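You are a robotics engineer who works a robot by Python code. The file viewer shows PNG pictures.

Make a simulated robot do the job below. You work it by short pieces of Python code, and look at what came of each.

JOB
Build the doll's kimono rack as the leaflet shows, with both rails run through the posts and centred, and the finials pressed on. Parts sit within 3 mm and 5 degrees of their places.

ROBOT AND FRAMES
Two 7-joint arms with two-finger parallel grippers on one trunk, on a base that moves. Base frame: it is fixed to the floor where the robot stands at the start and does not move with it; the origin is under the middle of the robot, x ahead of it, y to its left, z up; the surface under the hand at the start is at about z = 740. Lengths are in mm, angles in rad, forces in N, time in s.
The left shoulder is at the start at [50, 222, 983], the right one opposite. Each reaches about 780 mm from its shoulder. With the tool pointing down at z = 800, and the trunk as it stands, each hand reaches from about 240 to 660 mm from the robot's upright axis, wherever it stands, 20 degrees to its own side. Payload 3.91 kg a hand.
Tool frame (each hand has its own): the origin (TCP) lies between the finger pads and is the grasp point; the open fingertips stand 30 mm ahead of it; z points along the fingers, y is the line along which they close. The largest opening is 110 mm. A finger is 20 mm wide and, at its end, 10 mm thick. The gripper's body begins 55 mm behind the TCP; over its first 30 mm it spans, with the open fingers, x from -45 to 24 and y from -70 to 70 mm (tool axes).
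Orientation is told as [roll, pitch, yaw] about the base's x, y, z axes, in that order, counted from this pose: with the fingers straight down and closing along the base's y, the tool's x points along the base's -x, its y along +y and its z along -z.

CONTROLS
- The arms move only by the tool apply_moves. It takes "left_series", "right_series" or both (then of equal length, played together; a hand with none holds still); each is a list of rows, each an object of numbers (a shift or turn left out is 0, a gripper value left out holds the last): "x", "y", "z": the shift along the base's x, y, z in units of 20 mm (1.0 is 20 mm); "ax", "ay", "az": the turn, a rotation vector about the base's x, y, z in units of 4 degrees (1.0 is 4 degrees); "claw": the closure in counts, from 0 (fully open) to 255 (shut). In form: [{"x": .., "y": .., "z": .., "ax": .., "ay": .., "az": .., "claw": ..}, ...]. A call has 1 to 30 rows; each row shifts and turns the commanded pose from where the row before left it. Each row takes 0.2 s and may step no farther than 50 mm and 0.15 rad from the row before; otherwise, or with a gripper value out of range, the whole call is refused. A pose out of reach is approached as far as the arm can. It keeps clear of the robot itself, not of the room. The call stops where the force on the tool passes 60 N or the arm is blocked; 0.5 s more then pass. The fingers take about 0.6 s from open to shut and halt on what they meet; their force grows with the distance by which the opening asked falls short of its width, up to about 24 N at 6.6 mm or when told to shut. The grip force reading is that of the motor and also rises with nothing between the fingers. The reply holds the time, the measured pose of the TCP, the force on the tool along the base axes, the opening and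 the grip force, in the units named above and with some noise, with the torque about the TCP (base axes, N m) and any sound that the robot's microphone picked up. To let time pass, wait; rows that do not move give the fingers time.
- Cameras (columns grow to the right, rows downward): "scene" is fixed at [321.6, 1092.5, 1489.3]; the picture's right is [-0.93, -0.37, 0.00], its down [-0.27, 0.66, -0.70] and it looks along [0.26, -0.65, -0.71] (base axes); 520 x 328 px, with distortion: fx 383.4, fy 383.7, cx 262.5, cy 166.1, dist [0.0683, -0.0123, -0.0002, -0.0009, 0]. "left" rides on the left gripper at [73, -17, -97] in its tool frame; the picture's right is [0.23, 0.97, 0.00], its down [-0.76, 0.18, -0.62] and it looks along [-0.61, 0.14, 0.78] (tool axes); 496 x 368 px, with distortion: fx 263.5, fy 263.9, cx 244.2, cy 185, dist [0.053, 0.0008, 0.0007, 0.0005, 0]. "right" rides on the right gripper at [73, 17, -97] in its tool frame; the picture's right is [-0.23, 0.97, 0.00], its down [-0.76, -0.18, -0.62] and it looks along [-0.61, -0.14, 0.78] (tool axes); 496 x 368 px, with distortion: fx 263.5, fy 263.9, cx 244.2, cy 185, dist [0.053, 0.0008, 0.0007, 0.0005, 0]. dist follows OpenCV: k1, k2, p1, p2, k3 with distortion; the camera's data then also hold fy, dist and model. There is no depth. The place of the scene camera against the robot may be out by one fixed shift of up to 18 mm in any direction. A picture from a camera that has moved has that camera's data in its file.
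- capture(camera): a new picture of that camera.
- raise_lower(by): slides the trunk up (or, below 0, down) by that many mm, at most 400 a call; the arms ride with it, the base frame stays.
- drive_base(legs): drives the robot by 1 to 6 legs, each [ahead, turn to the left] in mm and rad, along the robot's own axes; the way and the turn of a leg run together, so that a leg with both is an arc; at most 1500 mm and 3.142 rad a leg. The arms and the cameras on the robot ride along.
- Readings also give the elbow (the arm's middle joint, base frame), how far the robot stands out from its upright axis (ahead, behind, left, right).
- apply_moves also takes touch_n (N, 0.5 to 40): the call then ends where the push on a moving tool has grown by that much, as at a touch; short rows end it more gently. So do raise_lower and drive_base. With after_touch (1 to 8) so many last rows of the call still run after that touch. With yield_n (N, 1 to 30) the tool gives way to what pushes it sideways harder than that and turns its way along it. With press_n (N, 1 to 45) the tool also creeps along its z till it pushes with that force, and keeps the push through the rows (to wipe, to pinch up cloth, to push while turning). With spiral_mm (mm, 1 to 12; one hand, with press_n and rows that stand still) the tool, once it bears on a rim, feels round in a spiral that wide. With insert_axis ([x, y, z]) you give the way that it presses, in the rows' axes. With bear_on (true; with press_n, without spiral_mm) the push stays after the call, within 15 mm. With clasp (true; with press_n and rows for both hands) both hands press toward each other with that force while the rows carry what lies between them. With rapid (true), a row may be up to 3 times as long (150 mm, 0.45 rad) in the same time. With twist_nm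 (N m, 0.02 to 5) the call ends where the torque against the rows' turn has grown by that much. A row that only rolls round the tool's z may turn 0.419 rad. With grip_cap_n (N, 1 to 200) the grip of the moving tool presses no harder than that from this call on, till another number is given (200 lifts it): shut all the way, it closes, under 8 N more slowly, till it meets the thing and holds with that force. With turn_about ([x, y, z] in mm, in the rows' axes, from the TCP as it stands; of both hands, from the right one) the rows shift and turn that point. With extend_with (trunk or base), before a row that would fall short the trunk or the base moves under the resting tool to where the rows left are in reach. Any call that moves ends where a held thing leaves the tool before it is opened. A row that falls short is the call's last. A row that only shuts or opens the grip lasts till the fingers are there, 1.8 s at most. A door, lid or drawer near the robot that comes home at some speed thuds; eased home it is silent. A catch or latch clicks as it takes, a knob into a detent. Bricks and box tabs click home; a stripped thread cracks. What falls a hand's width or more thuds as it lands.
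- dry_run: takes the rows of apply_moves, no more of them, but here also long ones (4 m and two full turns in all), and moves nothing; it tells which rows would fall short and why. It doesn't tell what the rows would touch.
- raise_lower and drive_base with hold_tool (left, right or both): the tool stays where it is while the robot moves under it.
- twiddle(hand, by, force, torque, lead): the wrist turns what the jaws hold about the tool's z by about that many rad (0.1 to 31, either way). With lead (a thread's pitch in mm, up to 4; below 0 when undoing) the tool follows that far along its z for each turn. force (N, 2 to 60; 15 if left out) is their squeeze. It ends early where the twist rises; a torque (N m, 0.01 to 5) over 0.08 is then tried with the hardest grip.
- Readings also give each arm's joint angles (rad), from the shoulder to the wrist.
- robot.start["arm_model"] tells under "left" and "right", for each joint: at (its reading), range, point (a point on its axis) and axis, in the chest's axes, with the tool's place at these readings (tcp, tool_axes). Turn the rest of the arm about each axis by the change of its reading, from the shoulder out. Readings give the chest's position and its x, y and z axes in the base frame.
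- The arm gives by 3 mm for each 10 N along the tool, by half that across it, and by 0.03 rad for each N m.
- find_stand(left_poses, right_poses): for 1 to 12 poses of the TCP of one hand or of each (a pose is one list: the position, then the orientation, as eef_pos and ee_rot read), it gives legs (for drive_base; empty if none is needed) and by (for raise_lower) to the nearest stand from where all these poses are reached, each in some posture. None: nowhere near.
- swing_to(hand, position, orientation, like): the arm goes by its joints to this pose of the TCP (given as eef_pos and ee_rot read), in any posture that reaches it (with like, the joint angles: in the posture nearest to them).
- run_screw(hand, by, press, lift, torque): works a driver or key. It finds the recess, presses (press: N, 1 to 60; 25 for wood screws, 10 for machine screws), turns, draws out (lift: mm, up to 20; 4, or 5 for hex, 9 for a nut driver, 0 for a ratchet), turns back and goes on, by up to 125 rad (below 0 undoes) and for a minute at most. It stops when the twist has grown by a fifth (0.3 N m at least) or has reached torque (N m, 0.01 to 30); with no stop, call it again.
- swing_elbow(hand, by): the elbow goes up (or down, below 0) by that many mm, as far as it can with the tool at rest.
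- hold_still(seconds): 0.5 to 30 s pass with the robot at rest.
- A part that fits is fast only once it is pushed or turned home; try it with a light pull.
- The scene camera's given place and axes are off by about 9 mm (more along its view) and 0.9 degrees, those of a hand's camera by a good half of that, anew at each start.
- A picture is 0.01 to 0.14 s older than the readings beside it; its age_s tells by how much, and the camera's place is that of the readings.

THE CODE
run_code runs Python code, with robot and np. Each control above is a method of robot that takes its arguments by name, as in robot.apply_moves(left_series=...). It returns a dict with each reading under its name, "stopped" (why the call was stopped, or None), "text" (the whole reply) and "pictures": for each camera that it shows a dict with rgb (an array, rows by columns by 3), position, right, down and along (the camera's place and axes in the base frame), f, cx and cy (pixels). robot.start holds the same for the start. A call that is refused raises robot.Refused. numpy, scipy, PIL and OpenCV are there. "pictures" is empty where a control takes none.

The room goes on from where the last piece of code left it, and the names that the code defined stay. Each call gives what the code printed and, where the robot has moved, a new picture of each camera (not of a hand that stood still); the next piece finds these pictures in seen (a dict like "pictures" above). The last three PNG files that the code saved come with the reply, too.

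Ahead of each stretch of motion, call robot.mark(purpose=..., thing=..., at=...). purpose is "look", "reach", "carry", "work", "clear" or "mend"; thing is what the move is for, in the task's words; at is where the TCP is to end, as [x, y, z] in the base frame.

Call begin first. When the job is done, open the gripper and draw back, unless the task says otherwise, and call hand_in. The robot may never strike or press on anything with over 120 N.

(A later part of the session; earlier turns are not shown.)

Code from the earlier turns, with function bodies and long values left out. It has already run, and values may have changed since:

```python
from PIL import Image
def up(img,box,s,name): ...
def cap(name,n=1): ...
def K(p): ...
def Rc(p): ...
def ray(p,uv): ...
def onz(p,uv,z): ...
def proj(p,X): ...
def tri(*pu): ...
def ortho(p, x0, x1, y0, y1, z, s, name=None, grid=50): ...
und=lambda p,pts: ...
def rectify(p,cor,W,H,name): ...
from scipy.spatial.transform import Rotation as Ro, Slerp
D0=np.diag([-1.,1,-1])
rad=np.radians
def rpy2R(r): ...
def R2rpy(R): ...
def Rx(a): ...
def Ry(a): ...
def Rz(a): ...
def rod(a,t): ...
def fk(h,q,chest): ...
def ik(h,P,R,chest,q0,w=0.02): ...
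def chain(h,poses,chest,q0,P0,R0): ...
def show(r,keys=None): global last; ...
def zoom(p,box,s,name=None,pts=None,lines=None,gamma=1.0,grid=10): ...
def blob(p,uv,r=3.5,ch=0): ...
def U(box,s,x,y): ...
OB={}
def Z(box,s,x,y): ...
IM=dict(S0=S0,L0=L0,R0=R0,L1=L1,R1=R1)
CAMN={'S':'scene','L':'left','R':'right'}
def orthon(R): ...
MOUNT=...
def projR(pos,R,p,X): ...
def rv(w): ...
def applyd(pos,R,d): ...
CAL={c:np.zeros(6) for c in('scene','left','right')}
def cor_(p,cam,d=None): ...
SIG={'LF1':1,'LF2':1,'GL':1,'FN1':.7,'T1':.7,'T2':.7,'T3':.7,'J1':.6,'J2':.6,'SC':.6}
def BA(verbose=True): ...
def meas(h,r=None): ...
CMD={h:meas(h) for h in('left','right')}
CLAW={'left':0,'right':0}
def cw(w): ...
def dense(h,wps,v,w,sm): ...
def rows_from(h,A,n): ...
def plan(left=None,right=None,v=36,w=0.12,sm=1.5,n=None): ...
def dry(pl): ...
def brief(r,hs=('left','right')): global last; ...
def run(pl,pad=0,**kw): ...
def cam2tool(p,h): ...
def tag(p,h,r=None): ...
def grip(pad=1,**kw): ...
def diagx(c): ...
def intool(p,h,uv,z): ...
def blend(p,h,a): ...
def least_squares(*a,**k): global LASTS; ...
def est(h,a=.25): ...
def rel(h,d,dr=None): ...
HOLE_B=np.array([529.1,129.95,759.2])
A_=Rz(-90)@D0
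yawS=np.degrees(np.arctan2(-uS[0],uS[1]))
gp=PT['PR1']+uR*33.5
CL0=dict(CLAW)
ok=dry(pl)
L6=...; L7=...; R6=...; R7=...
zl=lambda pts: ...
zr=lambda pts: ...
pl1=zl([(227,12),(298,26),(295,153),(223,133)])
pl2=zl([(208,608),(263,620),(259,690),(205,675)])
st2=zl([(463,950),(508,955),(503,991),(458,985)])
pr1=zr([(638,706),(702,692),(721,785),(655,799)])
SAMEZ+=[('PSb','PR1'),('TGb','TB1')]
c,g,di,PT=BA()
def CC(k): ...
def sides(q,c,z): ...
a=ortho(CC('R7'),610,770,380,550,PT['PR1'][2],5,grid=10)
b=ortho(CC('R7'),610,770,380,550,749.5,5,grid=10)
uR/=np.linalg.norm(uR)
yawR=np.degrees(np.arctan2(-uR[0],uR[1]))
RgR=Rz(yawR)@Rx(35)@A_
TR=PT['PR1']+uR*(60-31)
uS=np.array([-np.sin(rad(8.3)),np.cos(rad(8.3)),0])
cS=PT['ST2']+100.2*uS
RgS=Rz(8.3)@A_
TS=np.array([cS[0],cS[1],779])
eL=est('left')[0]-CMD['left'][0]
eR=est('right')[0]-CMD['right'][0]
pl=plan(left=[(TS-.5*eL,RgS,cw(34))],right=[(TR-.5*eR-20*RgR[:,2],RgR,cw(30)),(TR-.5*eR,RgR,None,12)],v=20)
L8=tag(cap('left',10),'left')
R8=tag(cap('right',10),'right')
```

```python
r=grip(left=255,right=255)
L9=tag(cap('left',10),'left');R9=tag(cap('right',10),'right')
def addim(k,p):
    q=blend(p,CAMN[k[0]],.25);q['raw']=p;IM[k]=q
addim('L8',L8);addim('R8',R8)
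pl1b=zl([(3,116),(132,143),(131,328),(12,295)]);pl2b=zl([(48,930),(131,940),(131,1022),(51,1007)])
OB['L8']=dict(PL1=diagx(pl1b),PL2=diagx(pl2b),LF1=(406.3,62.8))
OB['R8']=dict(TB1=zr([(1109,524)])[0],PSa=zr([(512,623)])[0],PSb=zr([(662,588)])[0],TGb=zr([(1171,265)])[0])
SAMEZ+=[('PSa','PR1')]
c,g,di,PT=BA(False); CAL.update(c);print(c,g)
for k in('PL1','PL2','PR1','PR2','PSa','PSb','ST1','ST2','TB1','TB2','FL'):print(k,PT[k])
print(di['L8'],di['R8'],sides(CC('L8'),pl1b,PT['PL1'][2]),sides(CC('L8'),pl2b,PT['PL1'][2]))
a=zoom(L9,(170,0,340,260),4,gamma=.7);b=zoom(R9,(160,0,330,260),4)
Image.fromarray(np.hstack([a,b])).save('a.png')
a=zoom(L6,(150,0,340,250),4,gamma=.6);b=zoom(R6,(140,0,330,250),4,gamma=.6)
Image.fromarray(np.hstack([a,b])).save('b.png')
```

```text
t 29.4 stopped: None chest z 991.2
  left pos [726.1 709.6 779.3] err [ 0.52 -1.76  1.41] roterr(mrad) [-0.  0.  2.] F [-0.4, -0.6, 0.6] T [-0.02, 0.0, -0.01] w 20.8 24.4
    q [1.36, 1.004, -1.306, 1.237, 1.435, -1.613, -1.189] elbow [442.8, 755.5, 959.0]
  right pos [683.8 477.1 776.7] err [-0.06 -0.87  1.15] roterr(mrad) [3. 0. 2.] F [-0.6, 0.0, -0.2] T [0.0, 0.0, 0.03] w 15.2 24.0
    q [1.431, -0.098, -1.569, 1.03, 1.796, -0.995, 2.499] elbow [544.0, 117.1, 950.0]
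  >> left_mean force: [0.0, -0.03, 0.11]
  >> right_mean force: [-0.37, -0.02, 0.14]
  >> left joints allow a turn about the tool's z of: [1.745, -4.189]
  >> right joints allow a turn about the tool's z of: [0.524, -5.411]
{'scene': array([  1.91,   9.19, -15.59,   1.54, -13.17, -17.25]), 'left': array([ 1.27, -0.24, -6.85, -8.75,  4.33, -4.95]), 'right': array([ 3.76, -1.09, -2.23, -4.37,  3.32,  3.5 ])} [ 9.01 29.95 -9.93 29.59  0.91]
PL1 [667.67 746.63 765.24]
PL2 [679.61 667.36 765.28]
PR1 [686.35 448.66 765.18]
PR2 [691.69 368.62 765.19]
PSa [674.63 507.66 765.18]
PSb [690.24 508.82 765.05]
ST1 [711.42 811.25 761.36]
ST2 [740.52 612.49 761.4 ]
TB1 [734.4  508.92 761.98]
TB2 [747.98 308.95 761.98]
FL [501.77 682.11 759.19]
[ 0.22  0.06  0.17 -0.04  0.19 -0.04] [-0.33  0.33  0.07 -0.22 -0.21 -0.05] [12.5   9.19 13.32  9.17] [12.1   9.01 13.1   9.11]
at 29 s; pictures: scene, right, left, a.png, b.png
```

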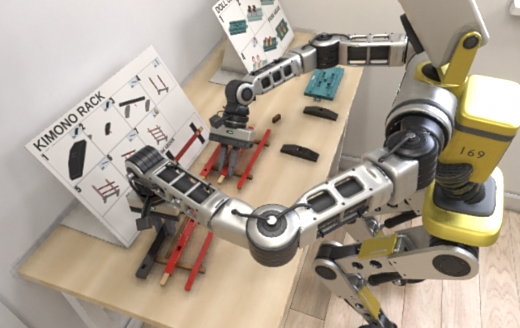

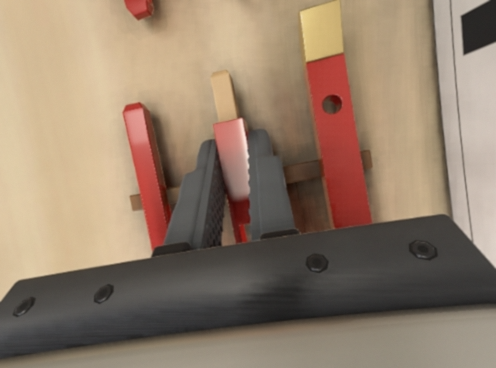

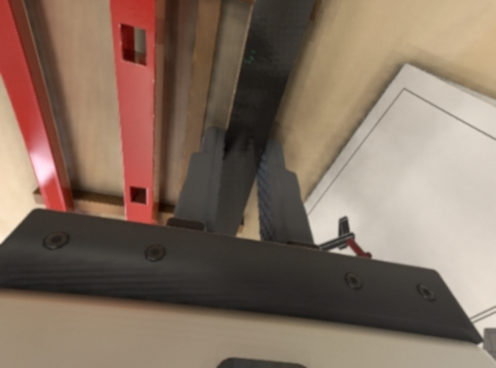

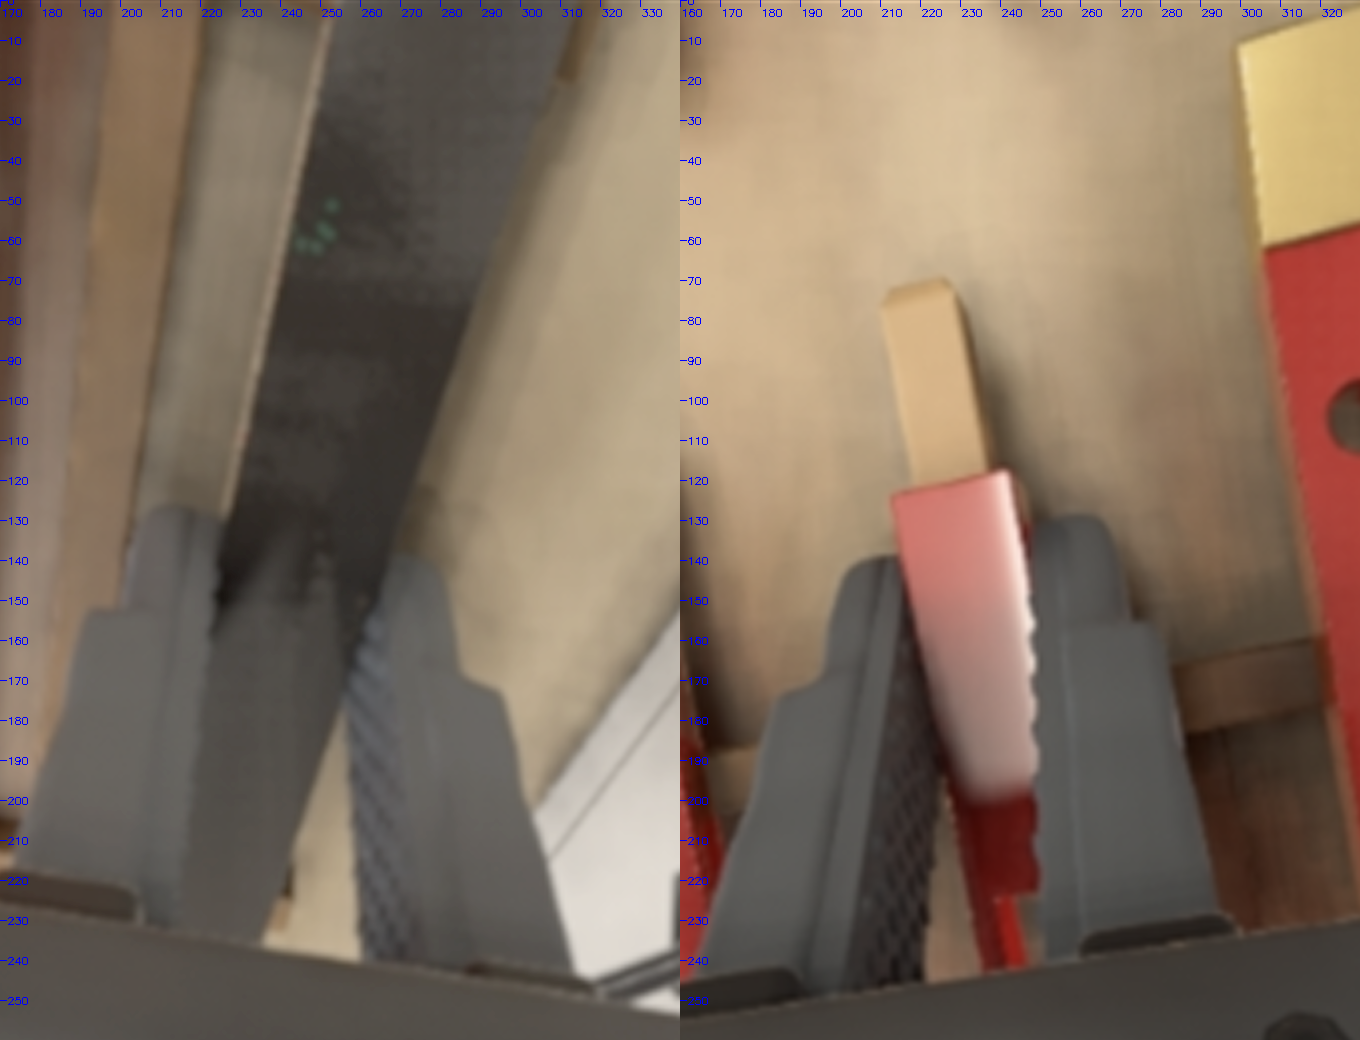

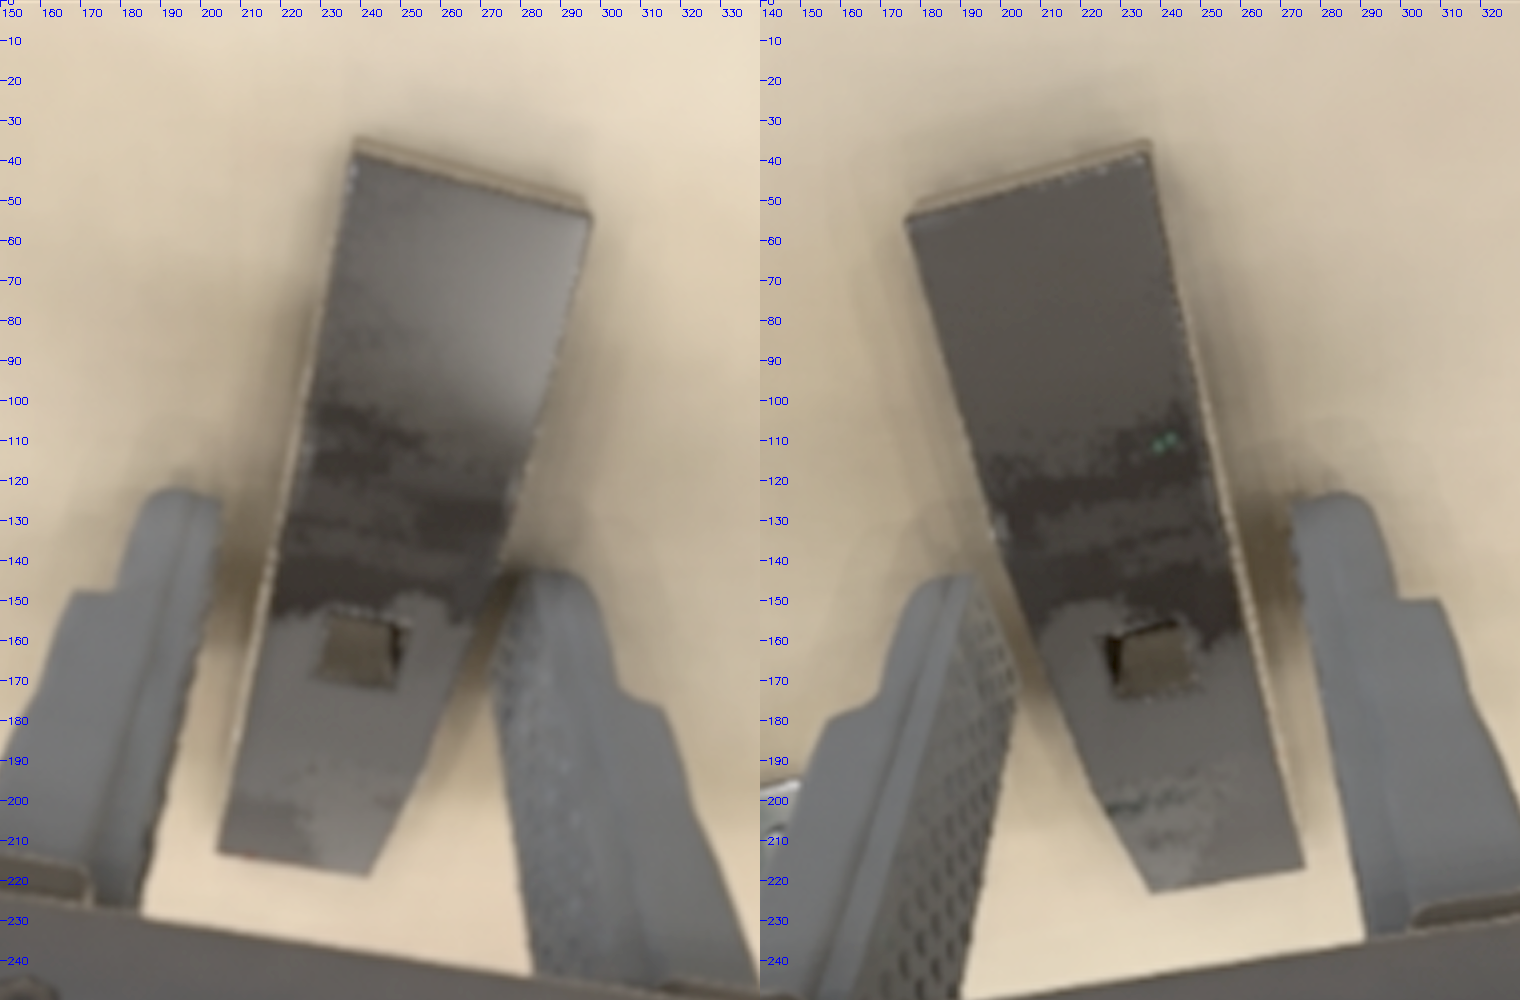

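```python
def toolpose(k):
    p=IM[k]
    if k in di: p=cor_(p,None,di[k])
    return cam2tool(p,CAMN[k[0]])
P8,R8_=toolpose('L8'); cS=PT['ST2']+100.2*uS; ST_t=R8_.T@(cS-P8); print('stretcher top centre in tool',ST_t,R8_.T@uS); ST_t[1]=0
P8,R8_=toolpose('R8'); shR=(PT['PSa']+PT['PSb'])/2-[0,0,7.9]; PB_sh=R8_.T@(shR-P8); PB_ax=R8_.T@uR; PB_up=R8_.T@np.array([0,0,1.]); print('post shoulder',PB_sh,PB_ax,PB_up)
for nm,p,h,hs in(('A',L6,'left',[Z((150,0),4,*v) for v in[(331,611),(407,624),(394,689),(317,674)]]),('B',R6,'right',[Z((140,0),4,x-760,y) for x,y in[(1098,636),(1181,620),(1194,683),(1119,699)]])):
    print(nm,onz(cor_(blend(p,h,.25),h),diagx(hs),759.2))
def delay(pl,h,k):
    out={}
    for hh,x in pl.items():
        z=[{'x':0.0}]*k
        out[hh]=((z+x[0],[CMD[hh]]*k+x[1],x[2]) if hh==h else (x[0]+z,x[1]+[x[1][-1]]*k,x[2]))
    return out
HOLE_A=np.array([530.5,330.2,759.2])
dirAB=HOLE_A-HOLE_B;dirAB/=np.linalg.norm(dirAB);yawK=np.degrees(np.arctan2(-dirAB[0],dirAB[1]));print(yawK)
RpS=Rz(yawK)@A_; TpS=(HOLE_A+HOLE_B)/2+[0,0,12]-RpS@ST_t;print(TpS)
Rw=Rx(18)@D0; Tw=HOLE_B+[0,0,6]-Rw@np.array([18,38,88]);print(Tw)
pl=plan(left=[(CMD['left'][0]+[0,0,42],None),(TpS+[0,0,30],RpS),(TpS+[0,0,5],RpS,None,14)],
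        right=[(CMD['right'][0]+[0,0,45],None),(Tw+[20,60,15],Rx(22)@Rz(-12)@D0),(Tw,Rw)],sm=1.2)
pl=delay(pl,'left',3)
dry(pl)
for i in range(0,len(pl['left'][1]),2):
    Pl,Rl=pl['left'][1][i];Pr,Rr=pl['right'][1][i]
    print(i,Pl.round(),'end',(Pl+Rl@[-120,0,20]).round(),Pr.round(),'tenon',(Pr+Rr@(PB_sh+25*PB_ax)).round(),'pin',(Pr+Rr@(PB_sh-225*PB_ax)).round(),'cam',(Pr+Rr@MOUNT['right'][0]).round())
```

```text
stretcher top centre in tool [ 1.07 -0.58 17.73] [ 1.  0. -0.]
post shoulder [14.23 -0.11 32.92] [0.82 0.   0.58] [ 0.58  0.   -0.82]
A [529.91 330.56 759.2 ]
B [529.62 129.87 759.2 ]
-0.40056321828926567
[529.79 229.   788.93]
[547.1   66.62 837.15]
23 rows: every row is in reach
0 [726. 711. 778.] end [743. 593. 758.] [684. 478. 777.] tenon [680. 533. 758.] pin [696. 284. 759.] cam [701. 483. 899.]
2 [726. 711. 778.] end [743. 593. 758.] [682. 472. 815.] tenon [677. 527. 796.] pin [698. 278. 798.] cam [697. 478. 937.]
4 [725. 710. 804.] end [742. 591. 784.] [666. 424. 825.] tenon [655. 478. 804.] pin [713. 235. 815.] cam [669. 434. 948.]
6 [704. 659. 820.] end [720. 540. 800.] [649. 372. 830.] tenon [631. 422. 806.] pin [728. 193. 831.] cam [638. 384. 952.]
8 [677. 592. 820.] end [690. 473. 800.] [631. 319. 835.] tenon [607. 365. 808.] pin [739. 157. 849.] cam [606. 331. 954.]
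10 [650. 526. 820.] end [661. 407. 800.] [614. 266. 840.] tenon [585. 308. 809.] pin [745. 125. 869.] cam [575. 276. 956.]
12 [624. 460. 819.] end [632. 340. 799.] [596. 214. 844.] tenon [564. 249. 810.] pin [746.  97. 891.] cam [545. 219. 956.]
14 [597. 394. 819.] end [602. 274. 799.] [579. 161. 849.] tenon [545. 190. 810.] pin [740.  72. 914.] cam [517. 159. 955.]
16 [570. 328. 819.] end [573. 208. 799.] [561. 108. 847.] tenon [526. 129. 805.] pin [729.  51. 929.] cam [491.  99. 948.]
18 [543. 262. 819.] end [543. 142. 799.] [548.  68. 838.] tenon [513.  83. 793.] pin [717.  37. 929.] cam [475.  54. 935.]
20 [530. 229. 805.] end [529. 109. 785.] [547.  67. 837.] tenon [512.  81. 792.] pin [717.  36. 929.] cam [474.  53. 935.]
22 [530. 229. 794.] end [529. 109. 774.] [547.  67. 837.] tenon [512.  81. 792.] pin [717.  36. 929.] cam [474.  53. 935.]
at 29 s; pictures: scene
```

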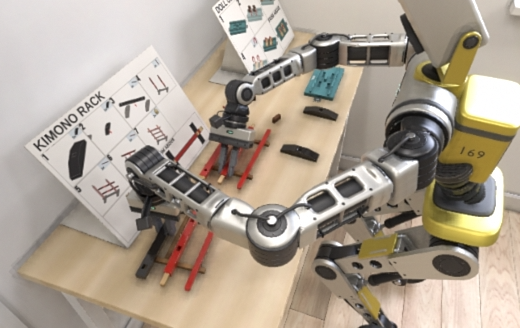

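```python
robot.mark(purpose='carry',thing='stretcher (and first post)',at=[float(x) for x in TpS])
r=run(pl,pad=2)
L10=tag(cap('left',10),'left');R10=tag(cap('right',10),'right');S10=cap('scene',6)
for h in('left','right'):
    P,R=est(h);print(h,P,P-CMD[h][0],Ro.from_matrix(R@CMD[h][1].T).as_rotvec()*1000)
zoom(R10,(160,0,400,170),6,'a.png',gamma=.6)
zoom(L10,(130,0,400,250),5,'b.png',gamma=.6)
```

```text
t 34.5 stopped: None chest z 994.2
  left pos [531.3 227.6 793.4] err [ 1.51 -1.4  -0.53] roterr(mrad) [-0. -1. -4.] F [0.0, 0.5, 0.0] T [-0.01, 0.02, -0.04] w 20.8 24.1
    q [1.403, 0.065, -1.456, 1.792, 1.428, -1.709, 0.148] elbow [557.5, 512.1, 948.1]
  right pos [546.7  65.1 838.1] err [-0.4  -1.52  0.95] roterr(mrad) [ 2.  5. -0.] F [0.2, 0.0, -0.4] T [-0.04, 0.02, -0.01] w 15.1 23.8
    q [1.524, 1.279, -1.428, 2.194, 1.819, -1.414, 0.89] elbow [354.1, -203.6, 991.9]
  >> left_mean force: [-0.09, 0.53, -0.6]
  >> right_mean force: [0.13, -0.48, -0.31]
  >> left joints allow a turn about the tool's z of: [3.142, -2.793]
  >> right joints allow a turn about the tool's z of: [2.094, -3.84]
left [531.73 229.13 794.  ] [1.94 0.13 0.07] [ 1.08 -0.78 -4.98]
right [546.18  65.76 837.53] [-0.92 -0.86  0.38] [ 0.76  5.11 -0.3 ]
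at 35 s; pictures: scene, right, left, a.png, b.png
```

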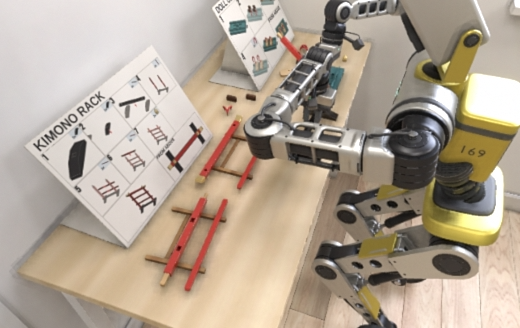

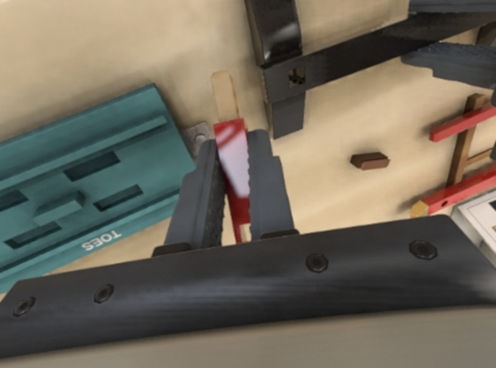

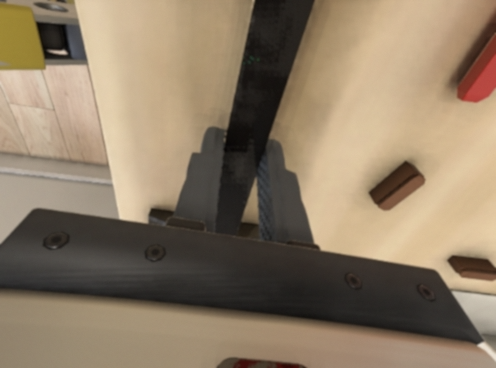

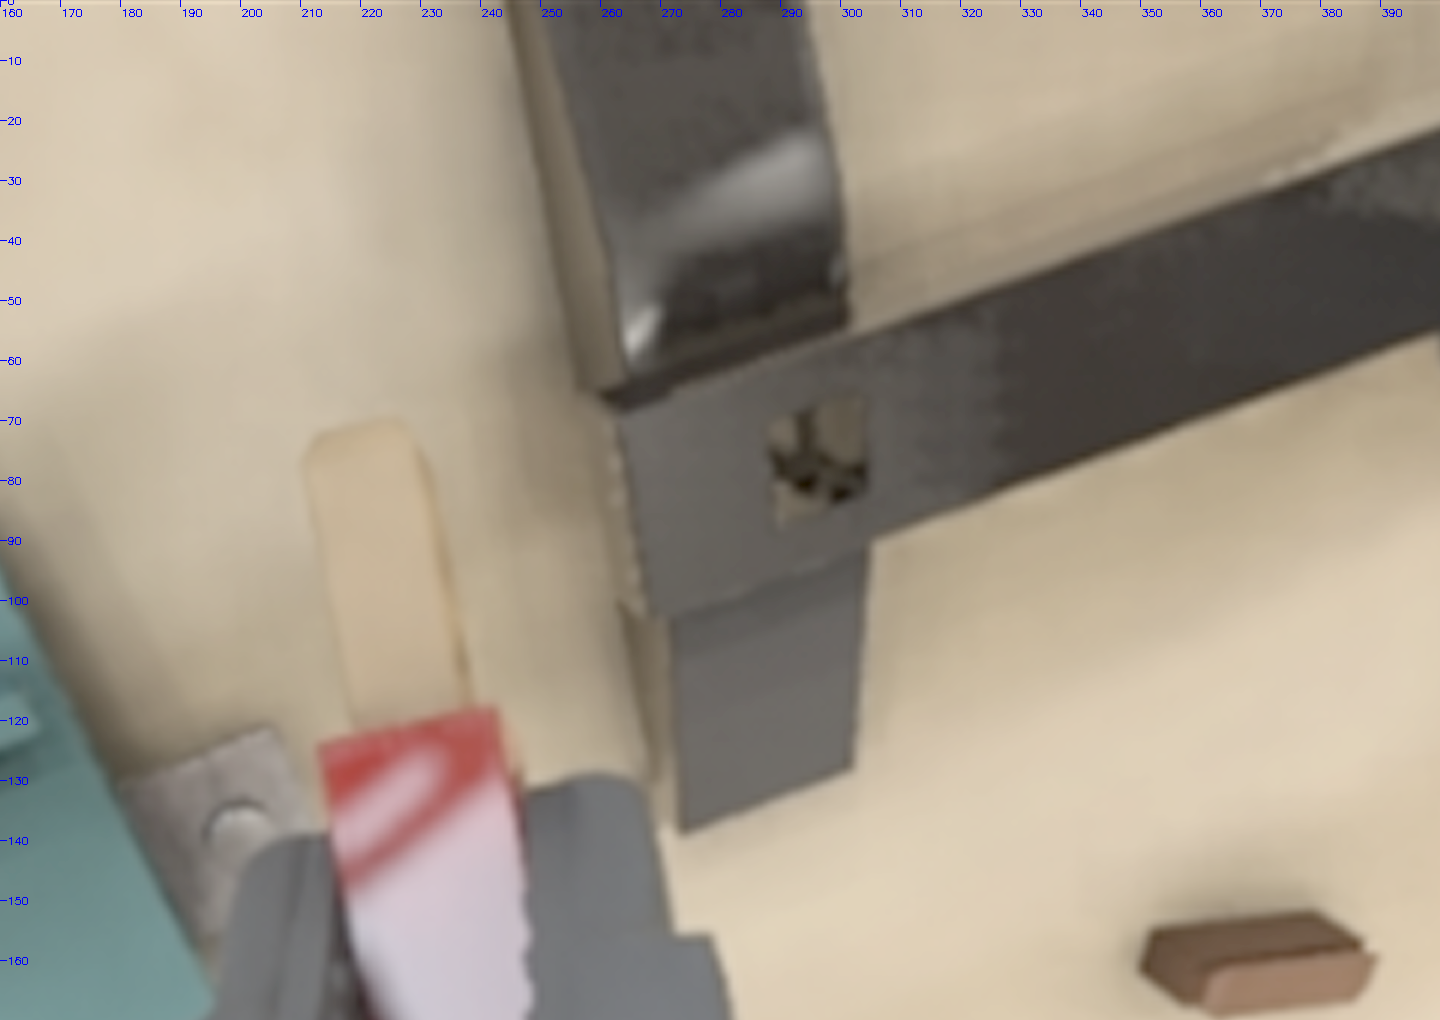

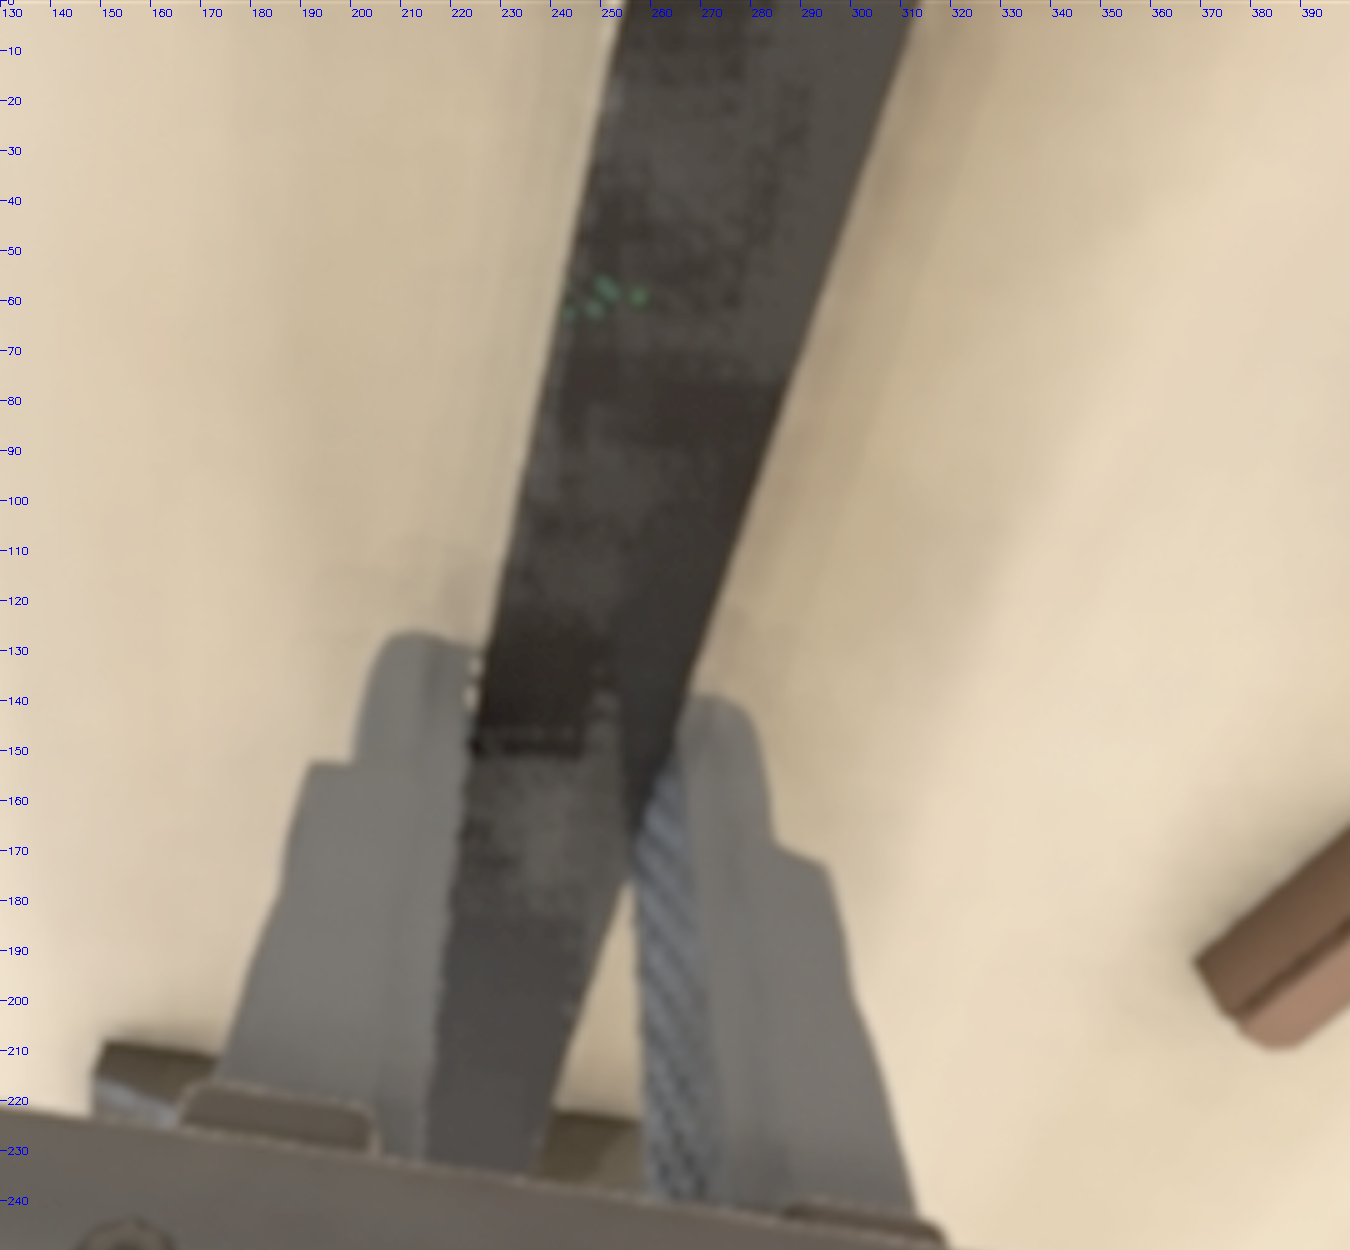

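```python
q=cor_(blend(R10,'right',.25),'right'); z6=lambda pts:[Z((160,0),6,*v) for v in pts]
Pl,Rl=est('left'); hB=Pl+Rl@(ST_t+[-100.2,0,0]); hA=Pl+Rl@(ST_t+[100.2,0,0]); print('pred holes',hB,hA)
hs=z6([(765,420),(866,390),(872,497),(778,530)]); print('seen hole',onz(q,diagx(hs),hB[2]),sides(q,hs,hB[2]))
e=np.array([onz(q,u,747.1) for u in z6([(680,836),(856,769)])]);print('foot end',e,e.mean(0))
print('foot top edges',[onz(q,u,759.2) for u in z6([(621,370),(849,290),(672,620),(872,545)])])
print('str edges',[onz(q,u,hB[2]) for u in z6([(619,413),(652,622),(1000,285),(1000,490),(1400,140),(1400,345)])])
def box_edges(c,R,sx,sy,sz):
    V=np.array([[a,b,d] for a in(-1,1) for b in(-1,1) for d in(-1,1)])*[sx/2,sy/2,sz/2]@R.T+c
    return [(V[i],V[j]) for i in range(8) for j in range(i+1,8) if bin(i^j).count('1')==1]
def pl_(q,E,n=6): return [projR(q['position'],Rc(q),q,np.linspace(a,b,n)) for a,b in E]
def foot_edges(c,yaw=0):
    R=Rz(yaw);E=[]
    for s in(-1,1):
        pr=[(-55,-19.5),(-55,-12),(-17,0),(17,0),(55,-12),(55,-19.5),(-55,-19.5)]
        P=[c+R@[x,s*13.7,z] for x,z in pr];E+=list(zip(P[:-1],P[1:]))
    for x in(-55,55):E.append((c+R@[x,-13.7,-12],c+R@[x,13.7,-12]))
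    return E
E=foot_edges(np.array([529.35,129.9,759.2]))+box_edges(Pl+Rl@(ST_t+[0,0,6]),Rl,240,21.5,12)+box_edges(hB,Rl,10.5,10.5,0)
zoom(R10,(220,0,380,150),8,'a.png',gamma=.6,lines=pl_(q,E,12))
```

```text
pred holes [530.56 130.03 776.17] [532.96 330.42 776.39]
seen hole [531.35 130.84 776.17] [11.53 11.58 11.06 11.29]
foot end [[585.46 117.19 747.1 ]
 [585.56 144.85 747.1 ]] [585.51 131.02 747.1 ]
foot top edges [array([520.45, 116.29, 759.2 ]), array([520.65, 143.99, 759.2 ]), array([549.56, 117.27, 759.2 ]), array([549.51, 144.25, 759.2 ])]
str edges [array([519.69, 109.54, 776.17]), array([541.65, 109.1 , 776.17]), array([520.67, 152.35, 776.17]), array([541.44, 151.69, 776.17]), array([521.12, 198.71, 776.17]), array([542.24, 201.96, 776.17])]
at 35 s; pictures: a.png
```

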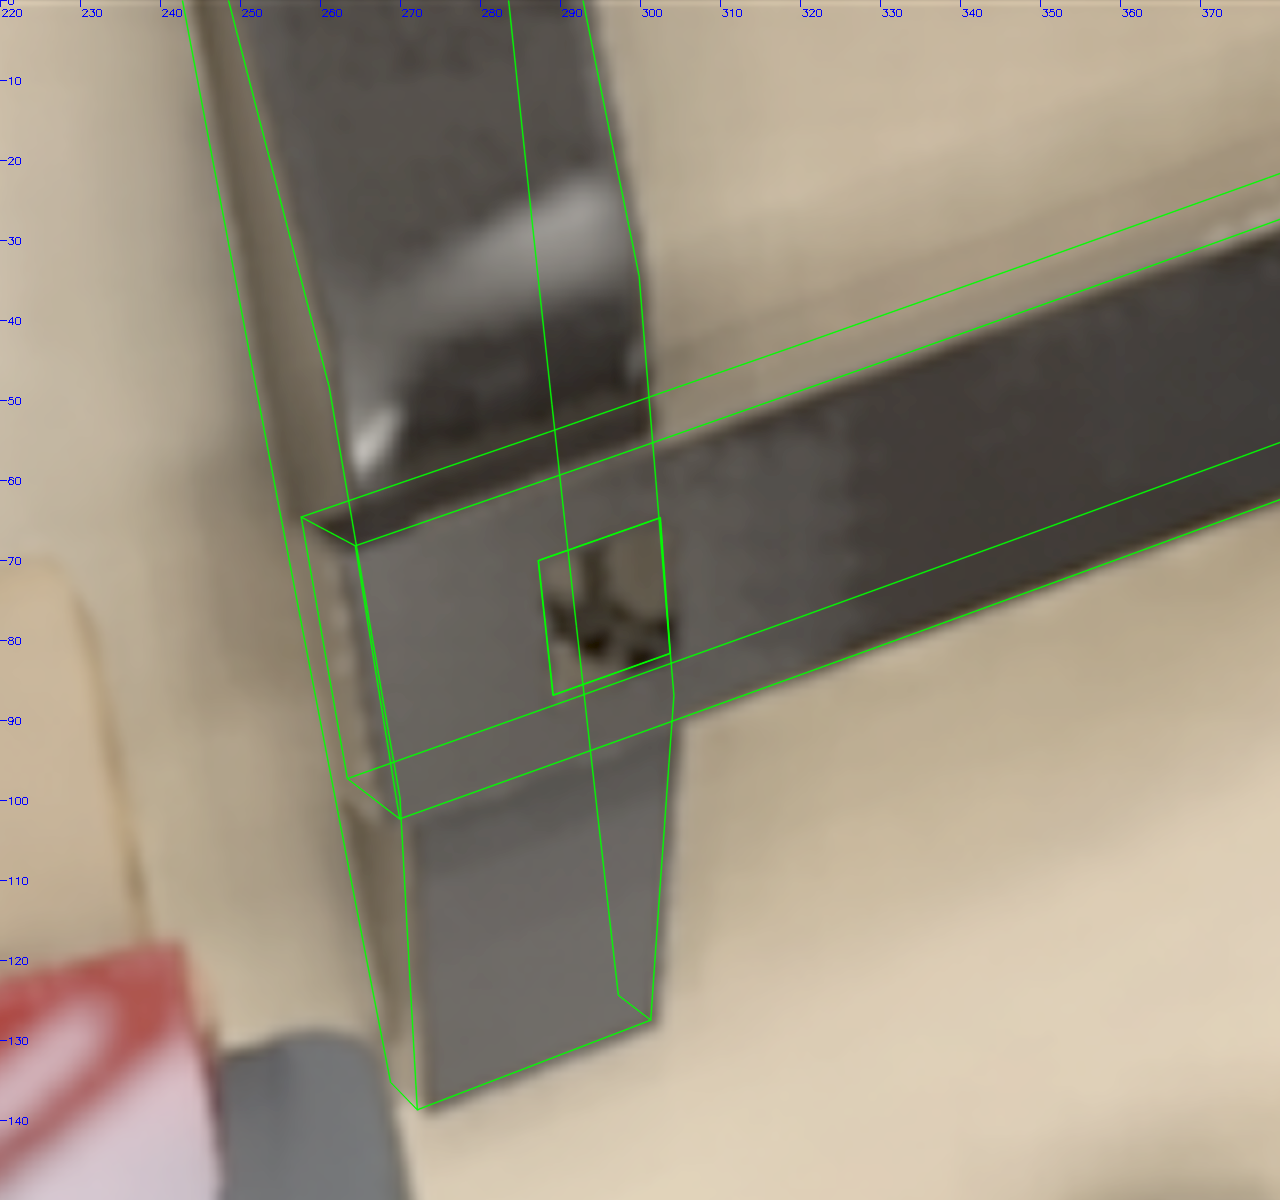

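```python
pl=plan(left=[rel('left',[-1.7,-.1,-4],[0,0,7])],v=3,sm=.5)
r=run(pl,pad=3)
Pl,Rl=est('left'); hB=Pl+Rl@(ST_t+[-100.2,0,0]); hA=Pl+Rl@(ST_t+[100.2,0,0]); print('pred holes',hB,hA)
R11=tag(cap('right',10),'right');q=cor_(blend(R11,'right',.25),'right');print(q['position']-cor_(blend(R10,'right',.25),'right')['position'])
E=foot_edges(np.array([530.4,130.5,759.2]))+box_edges(Pl+Rl@(ST_t+[0,0,6])+[.5,.7,0],Rl,242,21.5,12)+box_edges(hB+[.5,.7,0],Rl,11,11,0)
a=zoom(R11,(240,20,340,150),8,gamma=.6,lines=pl_(q,E,12));b=zoom(R11,(240,20,340,150),8,gamma=.6)
Image.fromarray(np.hstack([a,b])).save('a.png')
```

```text
t 35.8 stopped: None chest z 994.2
  left pos [530.5 227.8 790. ] err [ 2.41 -1.1   0.07] roterr(mrad) [-2. -2. -4.] F [-0.8, -0.8, -0.5] T [-0.01, -0.02, 0.03] w 20.8 23.7
    q [1.396, 0.061, -1.461, 1.794, 1.421, -1.705, 0.162] elbow [557.1, 512.7, 946.1]
  >> left_mean force: [0.0, -0.05, -0.28]
  >> right_mean force: [0.03, -0.19, -0.33]
  >> left joints allow a turn about the tool's z of: [3.142, -2.793]
pred holes [530.36 129.33 771.24] [531.01 329.73 771.46]
[0.   0.02 0.  ]
at 36 s; pictures: scene, left, a.png
```

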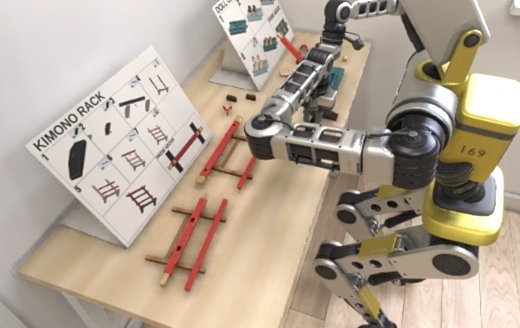

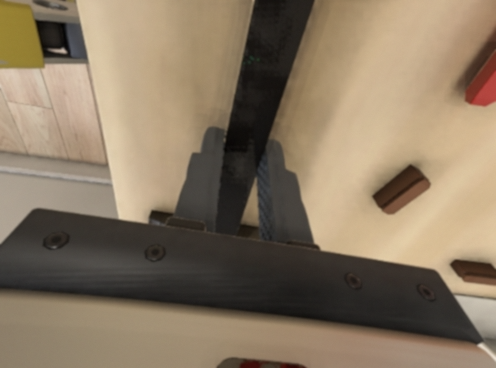

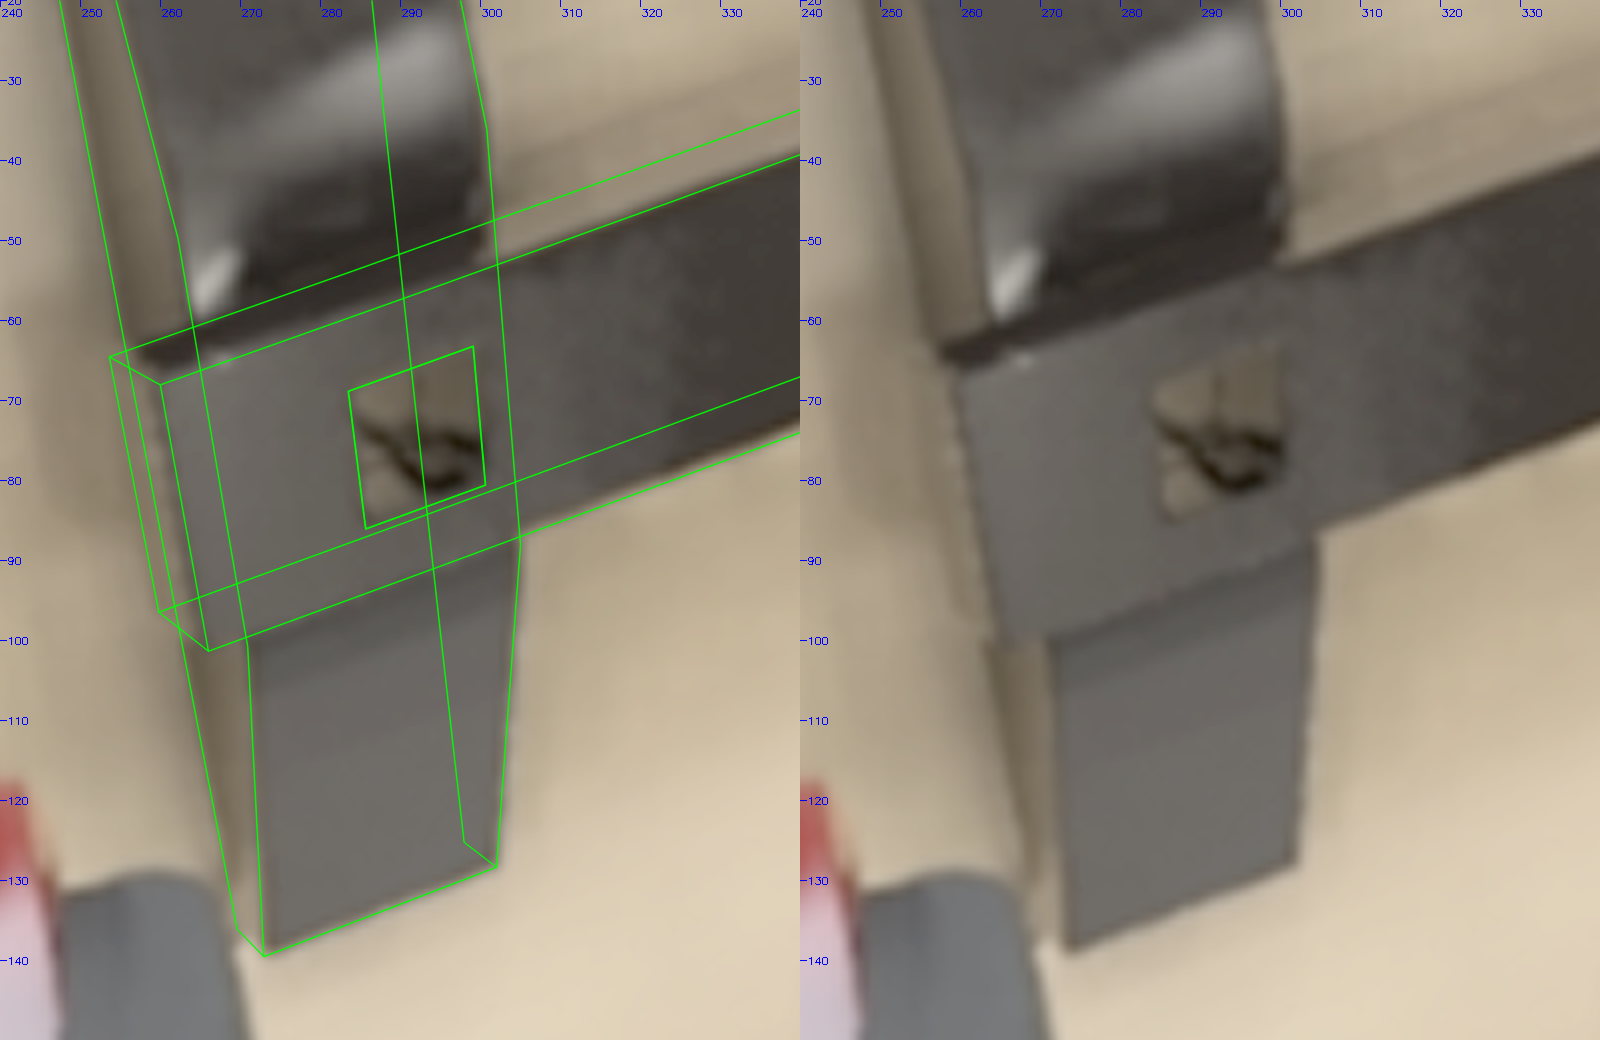

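```python
def frame(a,b):
    a=a/np.linalg.norm(a);b=b-a*(a@b);b/=np.linalg.norm(b);return np.c_[a,b,np.cross(a,b)]
TEN=25.5
RpB=frame(np.array([0,0,-1.]),Rz(-.2)@np.array([0,-1.,0]))@frame(PB_ax,PB_up).T
HB=np.array([529.8,130.1,771.2]); TpB=HB-RpB@PB_sh; print(TpB,np.degrees(R2rpy(RpB)))
pl=plan(left=[rel('left',[-.2,.3,-1.4])],v=3,sm=.5);r=run(pl,pad=2)
pl=plan(right=[(TpB+[0,-8,TEN+22],RpB),(TpB+[0,0,TEN+5],RpB,None,10)],sm=1.2)
ok=dry(pl)
for Pr,Rr in pl['right'][1]: print(Pr.round(),'tenon',(Pr+Rr@(PB_sh+TEN*PB_ax)).round(),'pin',(Pr+Rr@(PB_sh-225*PB_ax)).round(),'cam',(Pr+Rr@MOUNT['right'][0]).round())
if ok:
    robot.mark(purpose='carry',thing='first post',at=[float(x) for x in TpB])
    r=run(pl,pad=2)
    Pr,Rr=est('right');print('tip',Pr+Rr@(PB_sh+TEN*PB_ax),'axis',Rr@PB_ax*1000,'rot',Ro.from_matrix(Rr@RpB.T).as_rotvec()*1000)
    R12=tag(cap('right',10),'right');L12=tag(cap('left',10),'left')
    zoom(R12,(140,0,320,150),8,'a.png',gamma=.6)
```

```text
[529.58 111.39 801.79] [ -0.14 -54.84  89.94]
t 36.7 stopped: None chest z 994.3
  left pos [529.5 229.5 788.9] err [1.61 0.3  0.37] roterr(mrad) [ 1. -3. -1.] F [0.6, 1.2, 3.0] T [-0.04, -0.05, 0.06] w 20.8 23.8
    q [1.395, 0.065, -1.464, 1.803, 1.415, -1.703, 0.168] elbow [555.1, 513.6, 944.8]
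  >> left_mean force: [0.7, 1.02, 2.58]
  >> right_mean force: [-0.18, 0.24, -0.65]
  >> left joints allow a turn about the tool's z of: [3.142, -2.793]
19 rows: every row is in reach
[547.  67. 837.] tenon [512.  81. 792.] pin [716.  38. 930.] cam [474.  52. 934.]
[546.  69. 838.] tenon [512.  82. 791.] pin [713.  47. 937.] cam [470.  47. 931.]
[545.  71. 839.] tenon [513.  83. 790.] pin [706.  60. 948.] cam [465.  40. 926.]
[544.  74. 839.] tenon [514.  85. 790.] pin [698.  73. 959.] cam [461.  32. 921.]
[543.  76. 840.] tenon [515.  87. 789.] pin [689.  84. 970.] cam [459.  25. 914.]
[541.  79. 841.] tenon [517.  89. 788.] pin [677.  95. 980.] cam [458.  17. 908.]
[540.  81. 842.] tenon [518.  91. 788.] pin [665. 104. 990.] cam [459.  11. 901.]
[539.  84. 843.] tenon [519.  94. 788.] pin [ 652.  111. 1000.] cam [461.   4. 894.]
[538.  86. 844.] tenon [521.  96. 788.] pin [ 638.  118. 1008.] cam [464.  -1. 887.]
[537.  89. 844.] tenon [523.  99. 788.] pin [ 622.  123. 1017.] cam [468.  -7. 880.]
[535.  91. 845.] tenon [524. 103. 788.] pin [ 607.  126. 1024.] cam [474. -11. 873.]
[534.  94. 846.] tenon [525. 106. 789.] pin [ 591.  128. 1030.] cam [480. -14. 867.]
[533.  96. 847.] tenon [527. 110. 790.] pin [ 575.  128. 1035.] cam [487. -17. 861.]
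[532.  99. 848.] tenon [528. 114. 791.] pin [ 558.  127. 1039.] cam [496. -18. 855.]
[531. 101. 849.] tenon [529. 119. 792.] pin [ 542.  125. 1042.] cam [505. -19. 849.]
[530. 104. 847.] tenon [530. 123. 790.] pin [ 531.  124. 1041.] cam [511. -17. 843.]
[530. 108. 839.] tenon [530. 127. 783.] pin [ 530.  127. 1033.] cam [512. -13. 835.]
[530. 111. 833.] tenon [530. 130. 777.] pin [ 530.  130. 1027.] cam [512. -10. 829.]
[530. 111. 832.] tenon [530. 130. 776.] pin [ 530.  130. 1027.] cam [512. -10. 829.]
t 41.0 stopped: None chest z 994.2
  right pos [528.8 110.5 833.2] err [-0.78 -0.89  0.91] roterr(mrad) [-0.  3. -6.] F [-0.6, 0.9, 0.7] T [-0.01, -0.03, -0.02] w 15.1 23.6
    q [1.213, 1.452, -1.388, 2.189, 2.311, -0.92, -1.203] elbow [298.8, -217.5, 980.3]
  >> left_mean force: [0.14, 0.14, 2.9]
  >> right_mean force: [-0.24, -0.18, -0.62]
  >> right joints allow a turn about the tool's z of: [4.189, -1.745]
tip [529.1  129.35 777.17] axis [   -2.62    -0.55 -1000.  ] rot [-0.56  2.62 -4.7 ]
at 41 s; pictures: scene, right, a.png
```

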